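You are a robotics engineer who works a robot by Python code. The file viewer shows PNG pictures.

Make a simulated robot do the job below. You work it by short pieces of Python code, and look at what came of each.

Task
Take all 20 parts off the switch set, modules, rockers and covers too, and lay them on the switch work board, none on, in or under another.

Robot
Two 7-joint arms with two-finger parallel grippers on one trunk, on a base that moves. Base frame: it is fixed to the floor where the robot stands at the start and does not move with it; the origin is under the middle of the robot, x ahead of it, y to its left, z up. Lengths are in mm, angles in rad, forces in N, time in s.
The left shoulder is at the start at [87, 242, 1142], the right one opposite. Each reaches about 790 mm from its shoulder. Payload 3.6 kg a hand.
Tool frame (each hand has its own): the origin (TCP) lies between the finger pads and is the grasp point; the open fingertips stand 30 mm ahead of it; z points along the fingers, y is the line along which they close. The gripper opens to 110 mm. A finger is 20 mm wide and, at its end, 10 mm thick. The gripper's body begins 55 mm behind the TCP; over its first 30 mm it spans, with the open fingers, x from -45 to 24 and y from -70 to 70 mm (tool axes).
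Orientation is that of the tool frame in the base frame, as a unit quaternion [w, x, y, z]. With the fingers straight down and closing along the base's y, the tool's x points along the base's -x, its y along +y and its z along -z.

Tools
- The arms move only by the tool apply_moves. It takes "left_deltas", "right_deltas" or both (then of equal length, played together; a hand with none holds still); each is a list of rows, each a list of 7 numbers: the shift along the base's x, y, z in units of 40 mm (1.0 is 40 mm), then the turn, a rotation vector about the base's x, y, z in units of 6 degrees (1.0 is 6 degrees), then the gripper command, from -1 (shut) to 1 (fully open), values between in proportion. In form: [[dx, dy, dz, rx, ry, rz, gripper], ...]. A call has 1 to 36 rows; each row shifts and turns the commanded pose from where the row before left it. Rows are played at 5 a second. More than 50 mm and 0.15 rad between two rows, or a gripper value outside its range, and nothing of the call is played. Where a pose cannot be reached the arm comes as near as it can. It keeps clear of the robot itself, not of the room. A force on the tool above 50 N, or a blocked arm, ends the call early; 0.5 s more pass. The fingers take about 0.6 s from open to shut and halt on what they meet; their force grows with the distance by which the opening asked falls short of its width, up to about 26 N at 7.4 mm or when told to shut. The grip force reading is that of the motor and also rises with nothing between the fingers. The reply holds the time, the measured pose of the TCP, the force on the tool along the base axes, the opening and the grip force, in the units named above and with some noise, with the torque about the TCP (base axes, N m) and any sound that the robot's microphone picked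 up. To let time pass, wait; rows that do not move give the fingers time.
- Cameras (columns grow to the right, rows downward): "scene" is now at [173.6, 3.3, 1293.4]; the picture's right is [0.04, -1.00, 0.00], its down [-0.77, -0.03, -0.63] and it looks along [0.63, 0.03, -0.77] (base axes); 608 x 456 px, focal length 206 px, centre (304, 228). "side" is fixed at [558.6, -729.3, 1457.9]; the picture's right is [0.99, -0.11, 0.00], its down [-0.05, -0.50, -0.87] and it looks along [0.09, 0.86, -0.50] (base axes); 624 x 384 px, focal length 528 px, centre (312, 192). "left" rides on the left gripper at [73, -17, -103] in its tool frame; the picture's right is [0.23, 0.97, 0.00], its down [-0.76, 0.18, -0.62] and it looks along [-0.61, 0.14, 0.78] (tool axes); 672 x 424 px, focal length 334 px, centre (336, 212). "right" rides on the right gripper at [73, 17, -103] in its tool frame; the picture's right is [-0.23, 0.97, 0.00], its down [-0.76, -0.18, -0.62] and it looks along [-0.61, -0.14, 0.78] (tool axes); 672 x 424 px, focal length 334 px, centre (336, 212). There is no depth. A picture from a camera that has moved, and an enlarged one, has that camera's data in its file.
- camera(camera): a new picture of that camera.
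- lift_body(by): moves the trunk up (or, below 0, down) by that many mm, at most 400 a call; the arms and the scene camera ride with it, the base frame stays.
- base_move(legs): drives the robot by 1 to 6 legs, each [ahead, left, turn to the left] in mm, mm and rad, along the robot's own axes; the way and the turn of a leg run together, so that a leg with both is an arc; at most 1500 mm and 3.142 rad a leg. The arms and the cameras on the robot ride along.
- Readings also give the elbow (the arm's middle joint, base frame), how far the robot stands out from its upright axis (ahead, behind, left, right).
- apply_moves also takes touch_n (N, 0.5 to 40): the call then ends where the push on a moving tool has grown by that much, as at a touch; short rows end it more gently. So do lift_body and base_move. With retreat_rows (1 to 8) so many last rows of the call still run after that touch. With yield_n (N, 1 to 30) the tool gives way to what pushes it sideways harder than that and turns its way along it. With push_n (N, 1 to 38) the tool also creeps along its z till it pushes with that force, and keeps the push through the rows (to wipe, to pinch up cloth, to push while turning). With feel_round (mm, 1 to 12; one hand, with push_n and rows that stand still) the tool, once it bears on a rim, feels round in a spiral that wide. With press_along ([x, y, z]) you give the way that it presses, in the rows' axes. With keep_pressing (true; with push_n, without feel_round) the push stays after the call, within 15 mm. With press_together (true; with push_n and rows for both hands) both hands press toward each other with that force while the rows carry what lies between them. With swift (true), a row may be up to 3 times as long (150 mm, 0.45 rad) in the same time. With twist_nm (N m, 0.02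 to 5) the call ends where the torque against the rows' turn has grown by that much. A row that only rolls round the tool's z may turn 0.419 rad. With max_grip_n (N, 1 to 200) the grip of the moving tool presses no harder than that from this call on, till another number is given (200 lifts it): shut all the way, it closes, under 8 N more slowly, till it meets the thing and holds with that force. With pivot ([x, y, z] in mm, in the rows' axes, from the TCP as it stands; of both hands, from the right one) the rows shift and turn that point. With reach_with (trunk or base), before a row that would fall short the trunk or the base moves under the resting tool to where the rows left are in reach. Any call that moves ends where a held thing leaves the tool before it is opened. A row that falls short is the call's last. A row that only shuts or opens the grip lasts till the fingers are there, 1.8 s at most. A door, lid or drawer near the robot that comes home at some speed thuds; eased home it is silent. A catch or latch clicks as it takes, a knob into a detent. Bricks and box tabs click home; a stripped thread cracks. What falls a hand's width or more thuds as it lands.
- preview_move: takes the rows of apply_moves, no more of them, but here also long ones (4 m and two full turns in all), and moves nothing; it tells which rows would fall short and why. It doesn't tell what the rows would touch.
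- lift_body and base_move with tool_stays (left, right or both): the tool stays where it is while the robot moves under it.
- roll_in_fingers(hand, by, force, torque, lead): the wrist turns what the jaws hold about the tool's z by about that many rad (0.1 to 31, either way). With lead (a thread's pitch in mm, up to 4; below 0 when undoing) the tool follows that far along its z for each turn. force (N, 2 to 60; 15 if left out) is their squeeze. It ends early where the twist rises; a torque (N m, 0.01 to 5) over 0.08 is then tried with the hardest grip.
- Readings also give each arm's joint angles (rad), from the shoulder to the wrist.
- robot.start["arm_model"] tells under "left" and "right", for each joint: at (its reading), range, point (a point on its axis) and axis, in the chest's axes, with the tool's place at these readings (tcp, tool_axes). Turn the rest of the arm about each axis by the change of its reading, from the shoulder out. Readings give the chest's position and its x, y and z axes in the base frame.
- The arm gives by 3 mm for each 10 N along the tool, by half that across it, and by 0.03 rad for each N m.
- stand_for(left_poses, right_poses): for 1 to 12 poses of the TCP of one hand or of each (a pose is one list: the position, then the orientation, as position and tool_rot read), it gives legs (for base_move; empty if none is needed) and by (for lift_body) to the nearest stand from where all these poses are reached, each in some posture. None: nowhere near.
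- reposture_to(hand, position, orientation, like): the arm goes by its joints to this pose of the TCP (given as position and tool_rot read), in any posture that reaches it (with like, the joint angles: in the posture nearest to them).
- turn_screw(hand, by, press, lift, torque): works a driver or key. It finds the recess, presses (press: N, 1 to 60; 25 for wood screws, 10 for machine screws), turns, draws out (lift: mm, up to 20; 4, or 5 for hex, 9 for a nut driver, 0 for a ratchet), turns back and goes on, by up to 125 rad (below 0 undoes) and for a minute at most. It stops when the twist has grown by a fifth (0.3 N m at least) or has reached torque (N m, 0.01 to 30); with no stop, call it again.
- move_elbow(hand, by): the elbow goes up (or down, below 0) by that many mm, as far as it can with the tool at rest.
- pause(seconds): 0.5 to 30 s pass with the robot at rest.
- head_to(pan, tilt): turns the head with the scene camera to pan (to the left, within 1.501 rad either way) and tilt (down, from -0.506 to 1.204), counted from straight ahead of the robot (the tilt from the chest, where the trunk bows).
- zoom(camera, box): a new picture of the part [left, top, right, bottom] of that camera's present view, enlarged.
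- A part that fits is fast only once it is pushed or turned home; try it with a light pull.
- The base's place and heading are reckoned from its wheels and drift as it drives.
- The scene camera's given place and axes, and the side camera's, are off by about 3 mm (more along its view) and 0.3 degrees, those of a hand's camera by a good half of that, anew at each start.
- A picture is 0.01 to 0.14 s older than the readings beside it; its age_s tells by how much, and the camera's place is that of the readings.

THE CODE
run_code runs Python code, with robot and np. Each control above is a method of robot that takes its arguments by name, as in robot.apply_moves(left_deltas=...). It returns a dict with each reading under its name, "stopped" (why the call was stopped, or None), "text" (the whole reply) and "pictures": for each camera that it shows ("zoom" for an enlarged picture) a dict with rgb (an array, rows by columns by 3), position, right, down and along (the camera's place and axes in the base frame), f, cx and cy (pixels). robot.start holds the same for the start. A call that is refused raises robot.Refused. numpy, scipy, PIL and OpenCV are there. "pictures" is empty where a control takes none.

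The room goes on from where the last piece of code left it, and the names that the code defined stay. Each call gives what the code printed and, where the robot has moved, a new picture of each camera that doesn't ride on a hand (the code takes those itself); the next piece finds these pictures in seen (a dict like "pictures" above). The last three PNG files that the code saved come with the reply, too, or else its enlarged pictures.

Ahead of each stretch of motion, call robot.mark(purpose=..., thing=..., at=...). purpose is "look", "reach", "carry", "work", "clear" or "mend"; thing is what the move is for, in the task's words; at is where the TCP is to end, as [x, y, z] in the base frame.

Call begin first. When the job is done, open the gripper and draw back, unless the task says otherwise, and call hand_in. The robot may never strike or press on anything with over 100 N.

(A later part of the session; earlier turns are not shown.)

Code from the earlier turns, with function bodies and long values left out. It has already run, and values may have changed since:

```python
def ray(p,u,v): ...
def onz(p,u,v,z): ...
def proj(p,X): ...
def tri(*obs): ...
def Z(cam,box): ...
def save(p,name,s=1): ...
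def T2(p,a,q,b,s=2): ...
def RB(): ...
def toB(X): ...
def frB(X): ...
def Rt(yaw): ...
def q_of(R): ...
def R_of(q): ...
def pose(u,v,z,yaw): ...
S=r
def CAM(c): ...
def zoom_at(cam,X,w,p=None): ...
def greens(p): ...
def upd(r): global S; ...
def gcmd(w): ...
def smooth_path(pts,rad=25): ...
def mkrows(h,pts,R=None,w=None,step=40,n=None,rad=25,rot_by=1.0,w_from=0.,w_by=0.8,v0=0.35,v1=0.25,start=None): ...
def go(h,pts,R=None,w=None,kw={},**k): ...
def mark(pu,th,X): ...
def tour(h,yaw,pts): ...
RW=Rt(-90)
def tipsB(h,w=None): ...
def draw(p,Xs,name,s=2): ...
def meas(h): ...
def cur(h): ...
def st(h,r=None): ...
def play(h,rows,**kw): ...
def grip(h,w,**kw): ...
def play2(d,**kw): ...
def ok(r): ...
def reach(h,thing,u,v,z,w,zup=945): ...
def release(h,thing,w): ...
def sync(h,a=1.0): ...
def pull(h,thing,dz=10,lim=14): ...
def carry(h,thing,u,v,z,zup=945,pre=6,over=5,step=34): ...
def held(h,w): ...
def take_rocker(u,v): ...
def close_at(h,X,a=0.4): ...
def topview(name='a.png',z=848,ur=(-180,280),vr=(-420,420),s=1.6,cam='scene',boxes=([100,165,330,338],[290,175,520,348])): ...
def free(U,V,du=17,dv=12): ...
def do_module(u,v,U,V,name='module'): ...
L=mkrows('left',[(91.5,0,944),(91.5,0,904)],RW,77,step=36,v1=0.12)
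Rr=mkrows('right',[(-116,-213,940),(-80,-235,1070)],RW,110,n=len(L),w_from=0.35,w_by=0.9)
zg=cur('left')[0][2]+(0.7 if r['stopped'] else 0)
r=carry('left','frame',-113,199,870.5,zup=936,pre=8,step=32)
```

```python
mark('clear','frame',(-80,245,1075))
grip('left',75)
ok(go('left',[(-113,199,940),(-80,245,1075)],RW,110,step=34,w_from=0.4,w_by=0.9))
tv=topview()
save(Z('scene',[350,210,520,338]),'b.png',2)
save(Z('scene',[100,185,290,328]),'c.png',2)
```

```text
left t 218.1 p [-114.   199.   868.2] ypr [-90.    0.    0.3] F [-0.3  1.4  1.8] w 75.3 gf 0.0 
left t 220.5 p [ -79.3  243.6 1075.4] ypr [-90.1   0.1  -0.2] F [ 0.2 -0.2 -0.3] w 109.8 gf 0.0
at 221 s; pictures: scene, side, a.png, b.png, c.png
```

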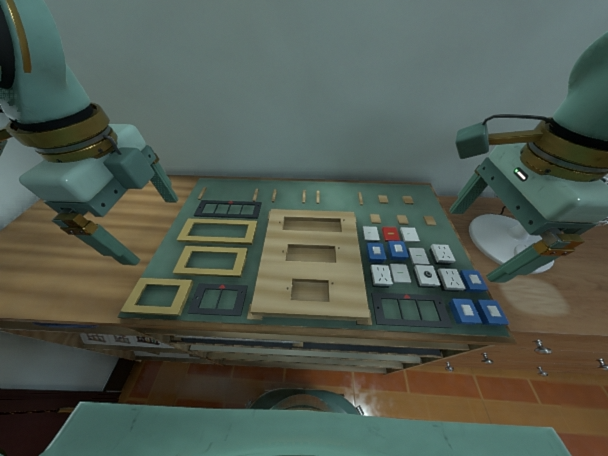

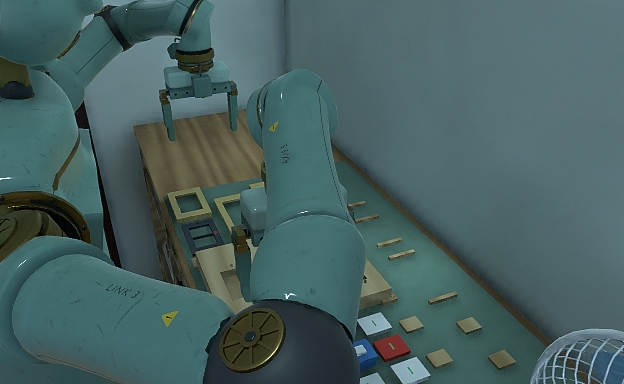

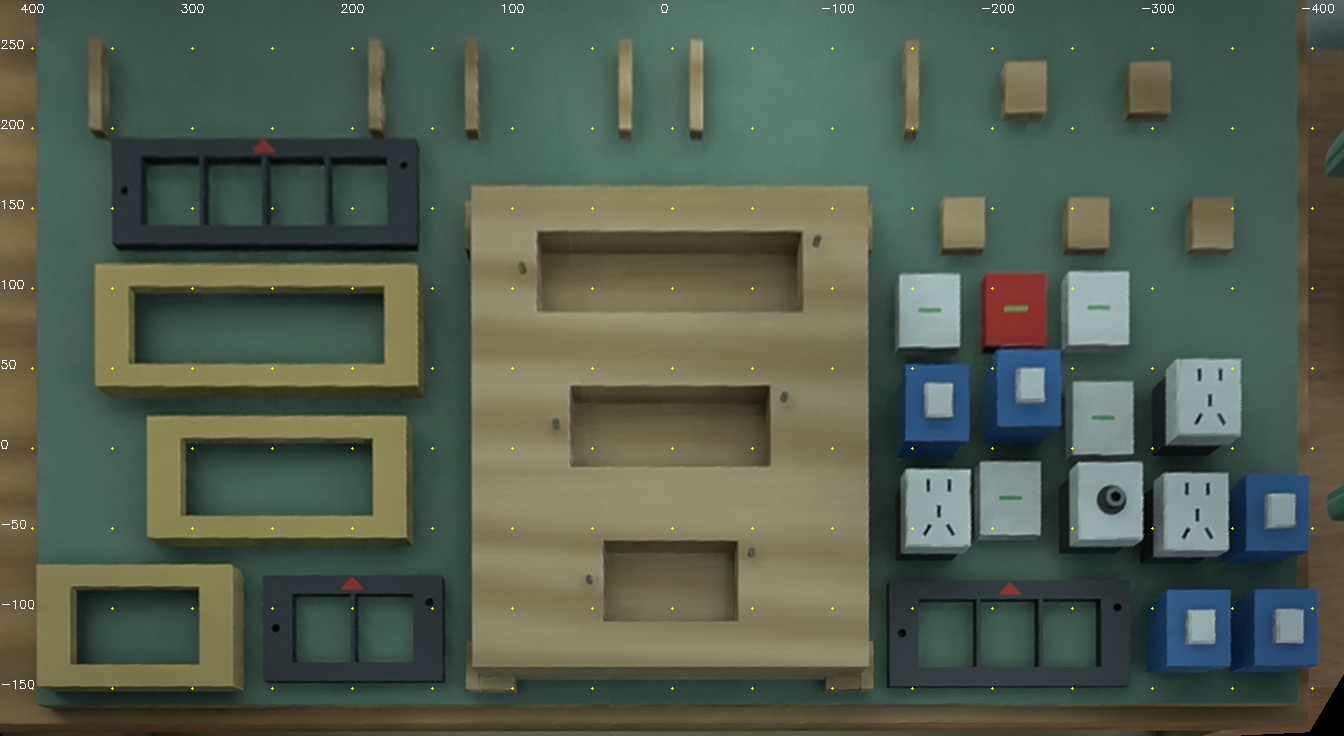

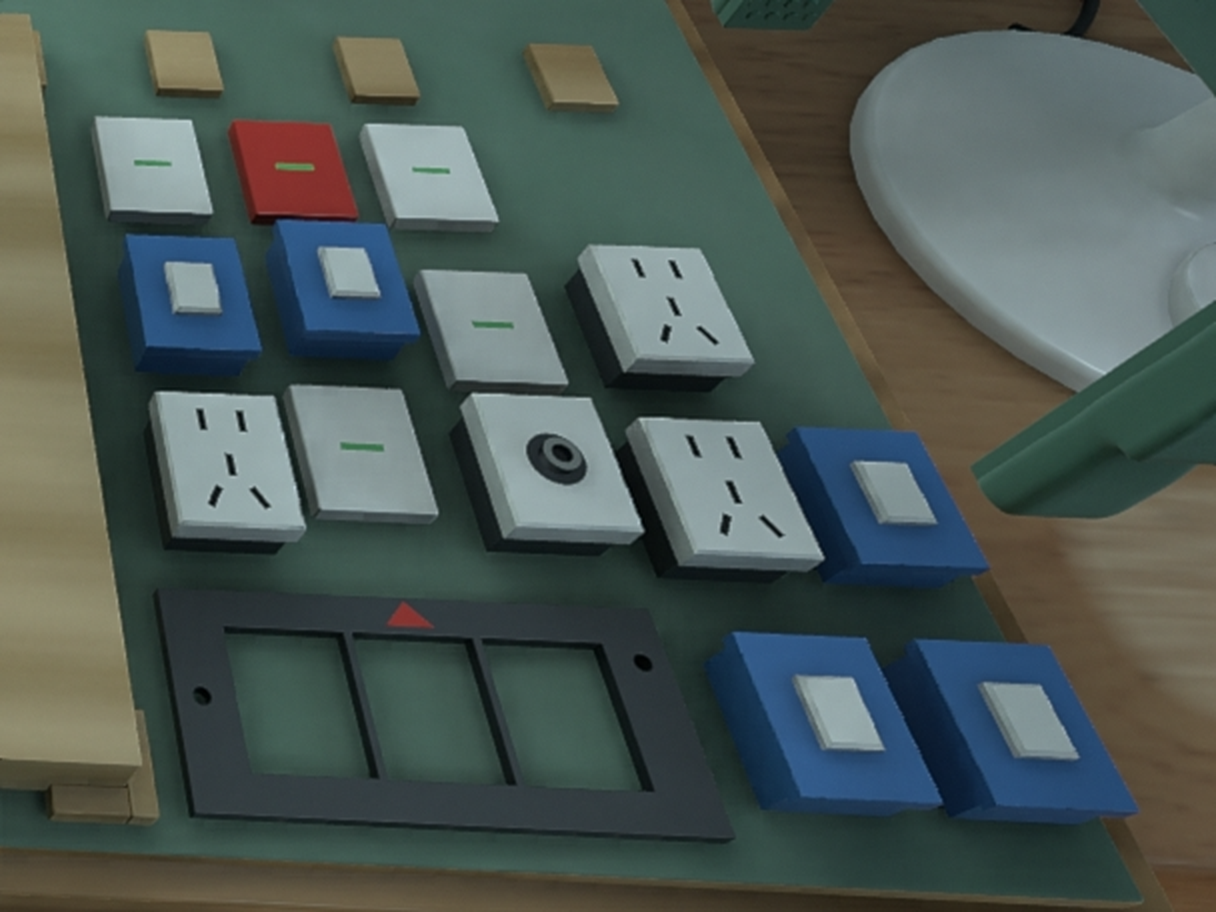

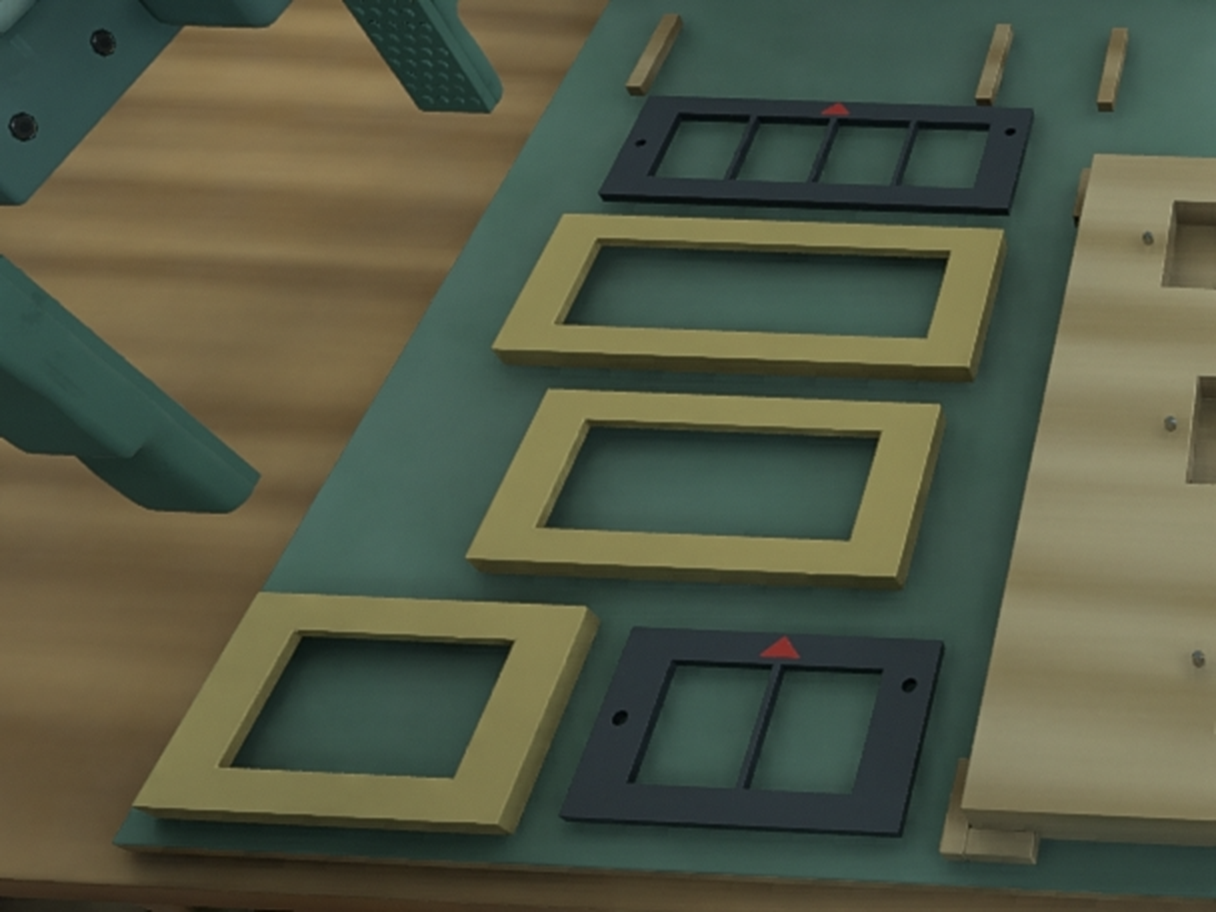

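```python
pr=Z('scene',[350,210,520,338]);pl=Z('scene',[100,185,290,328])
for n,p,a,z in [('cover corner',pl,(133,803),851.3),('mat left',pl,(115,845),840),('module corner',pr,(1137,812),861),('mat right',pr,(1141,901),840),('frame corner',pr,(734,836),845)]:
    print(n,toB(onz(p,a[0]/2,a[1]/2,z)))
save(CAM('right'),'a.png',2)
```

```text
cover corner [-148.54  394.42  851.3 ]
mat left [-158.77  402.06  840.  ]
module corner [-139.5  -390.35  861.  ]
mat right [-156.99 -397.22  840.  ]
frame corner [-146.58 -287.61  845.  ]
at 221 s; pictures: a.png
```

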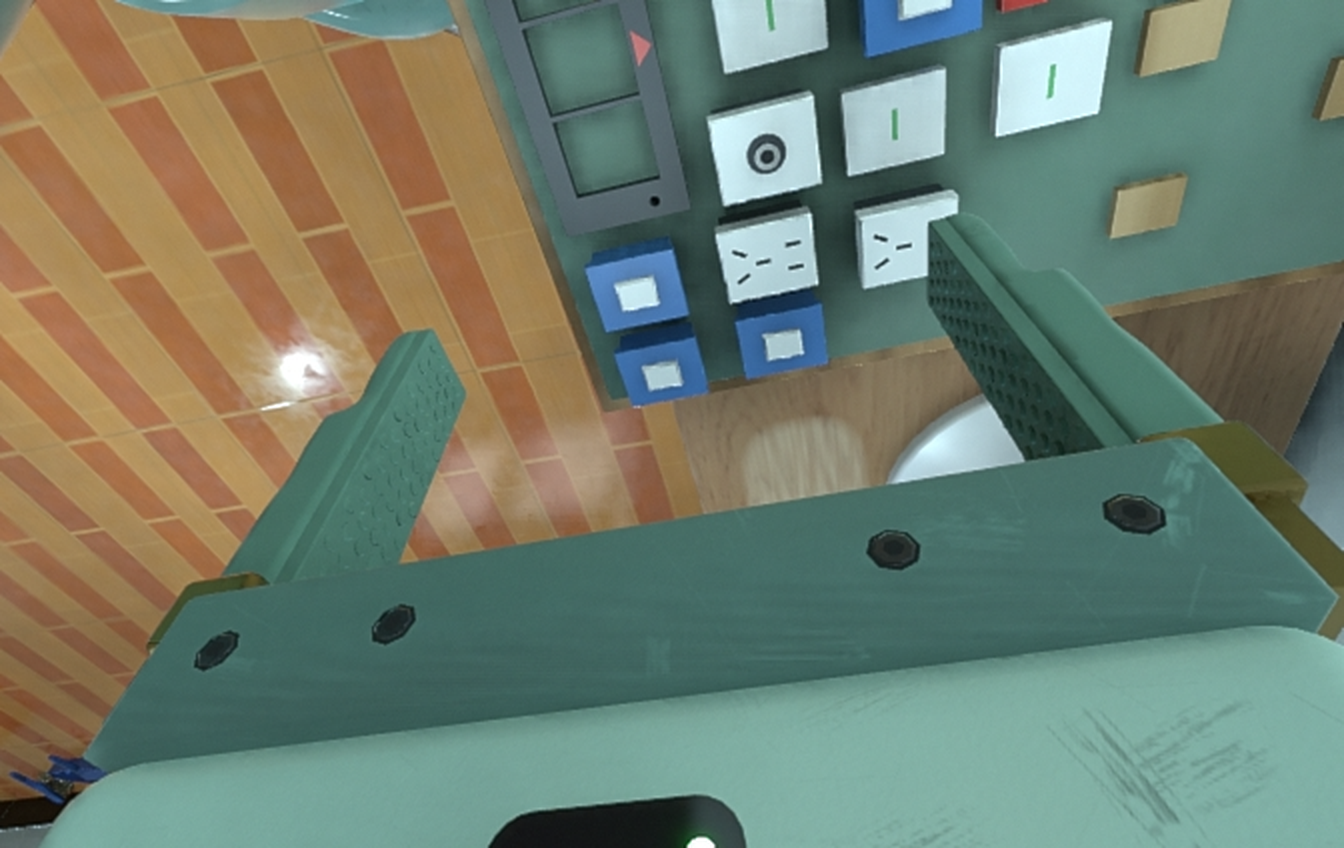

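Request:
hand_in()

```text
Handed in.
```

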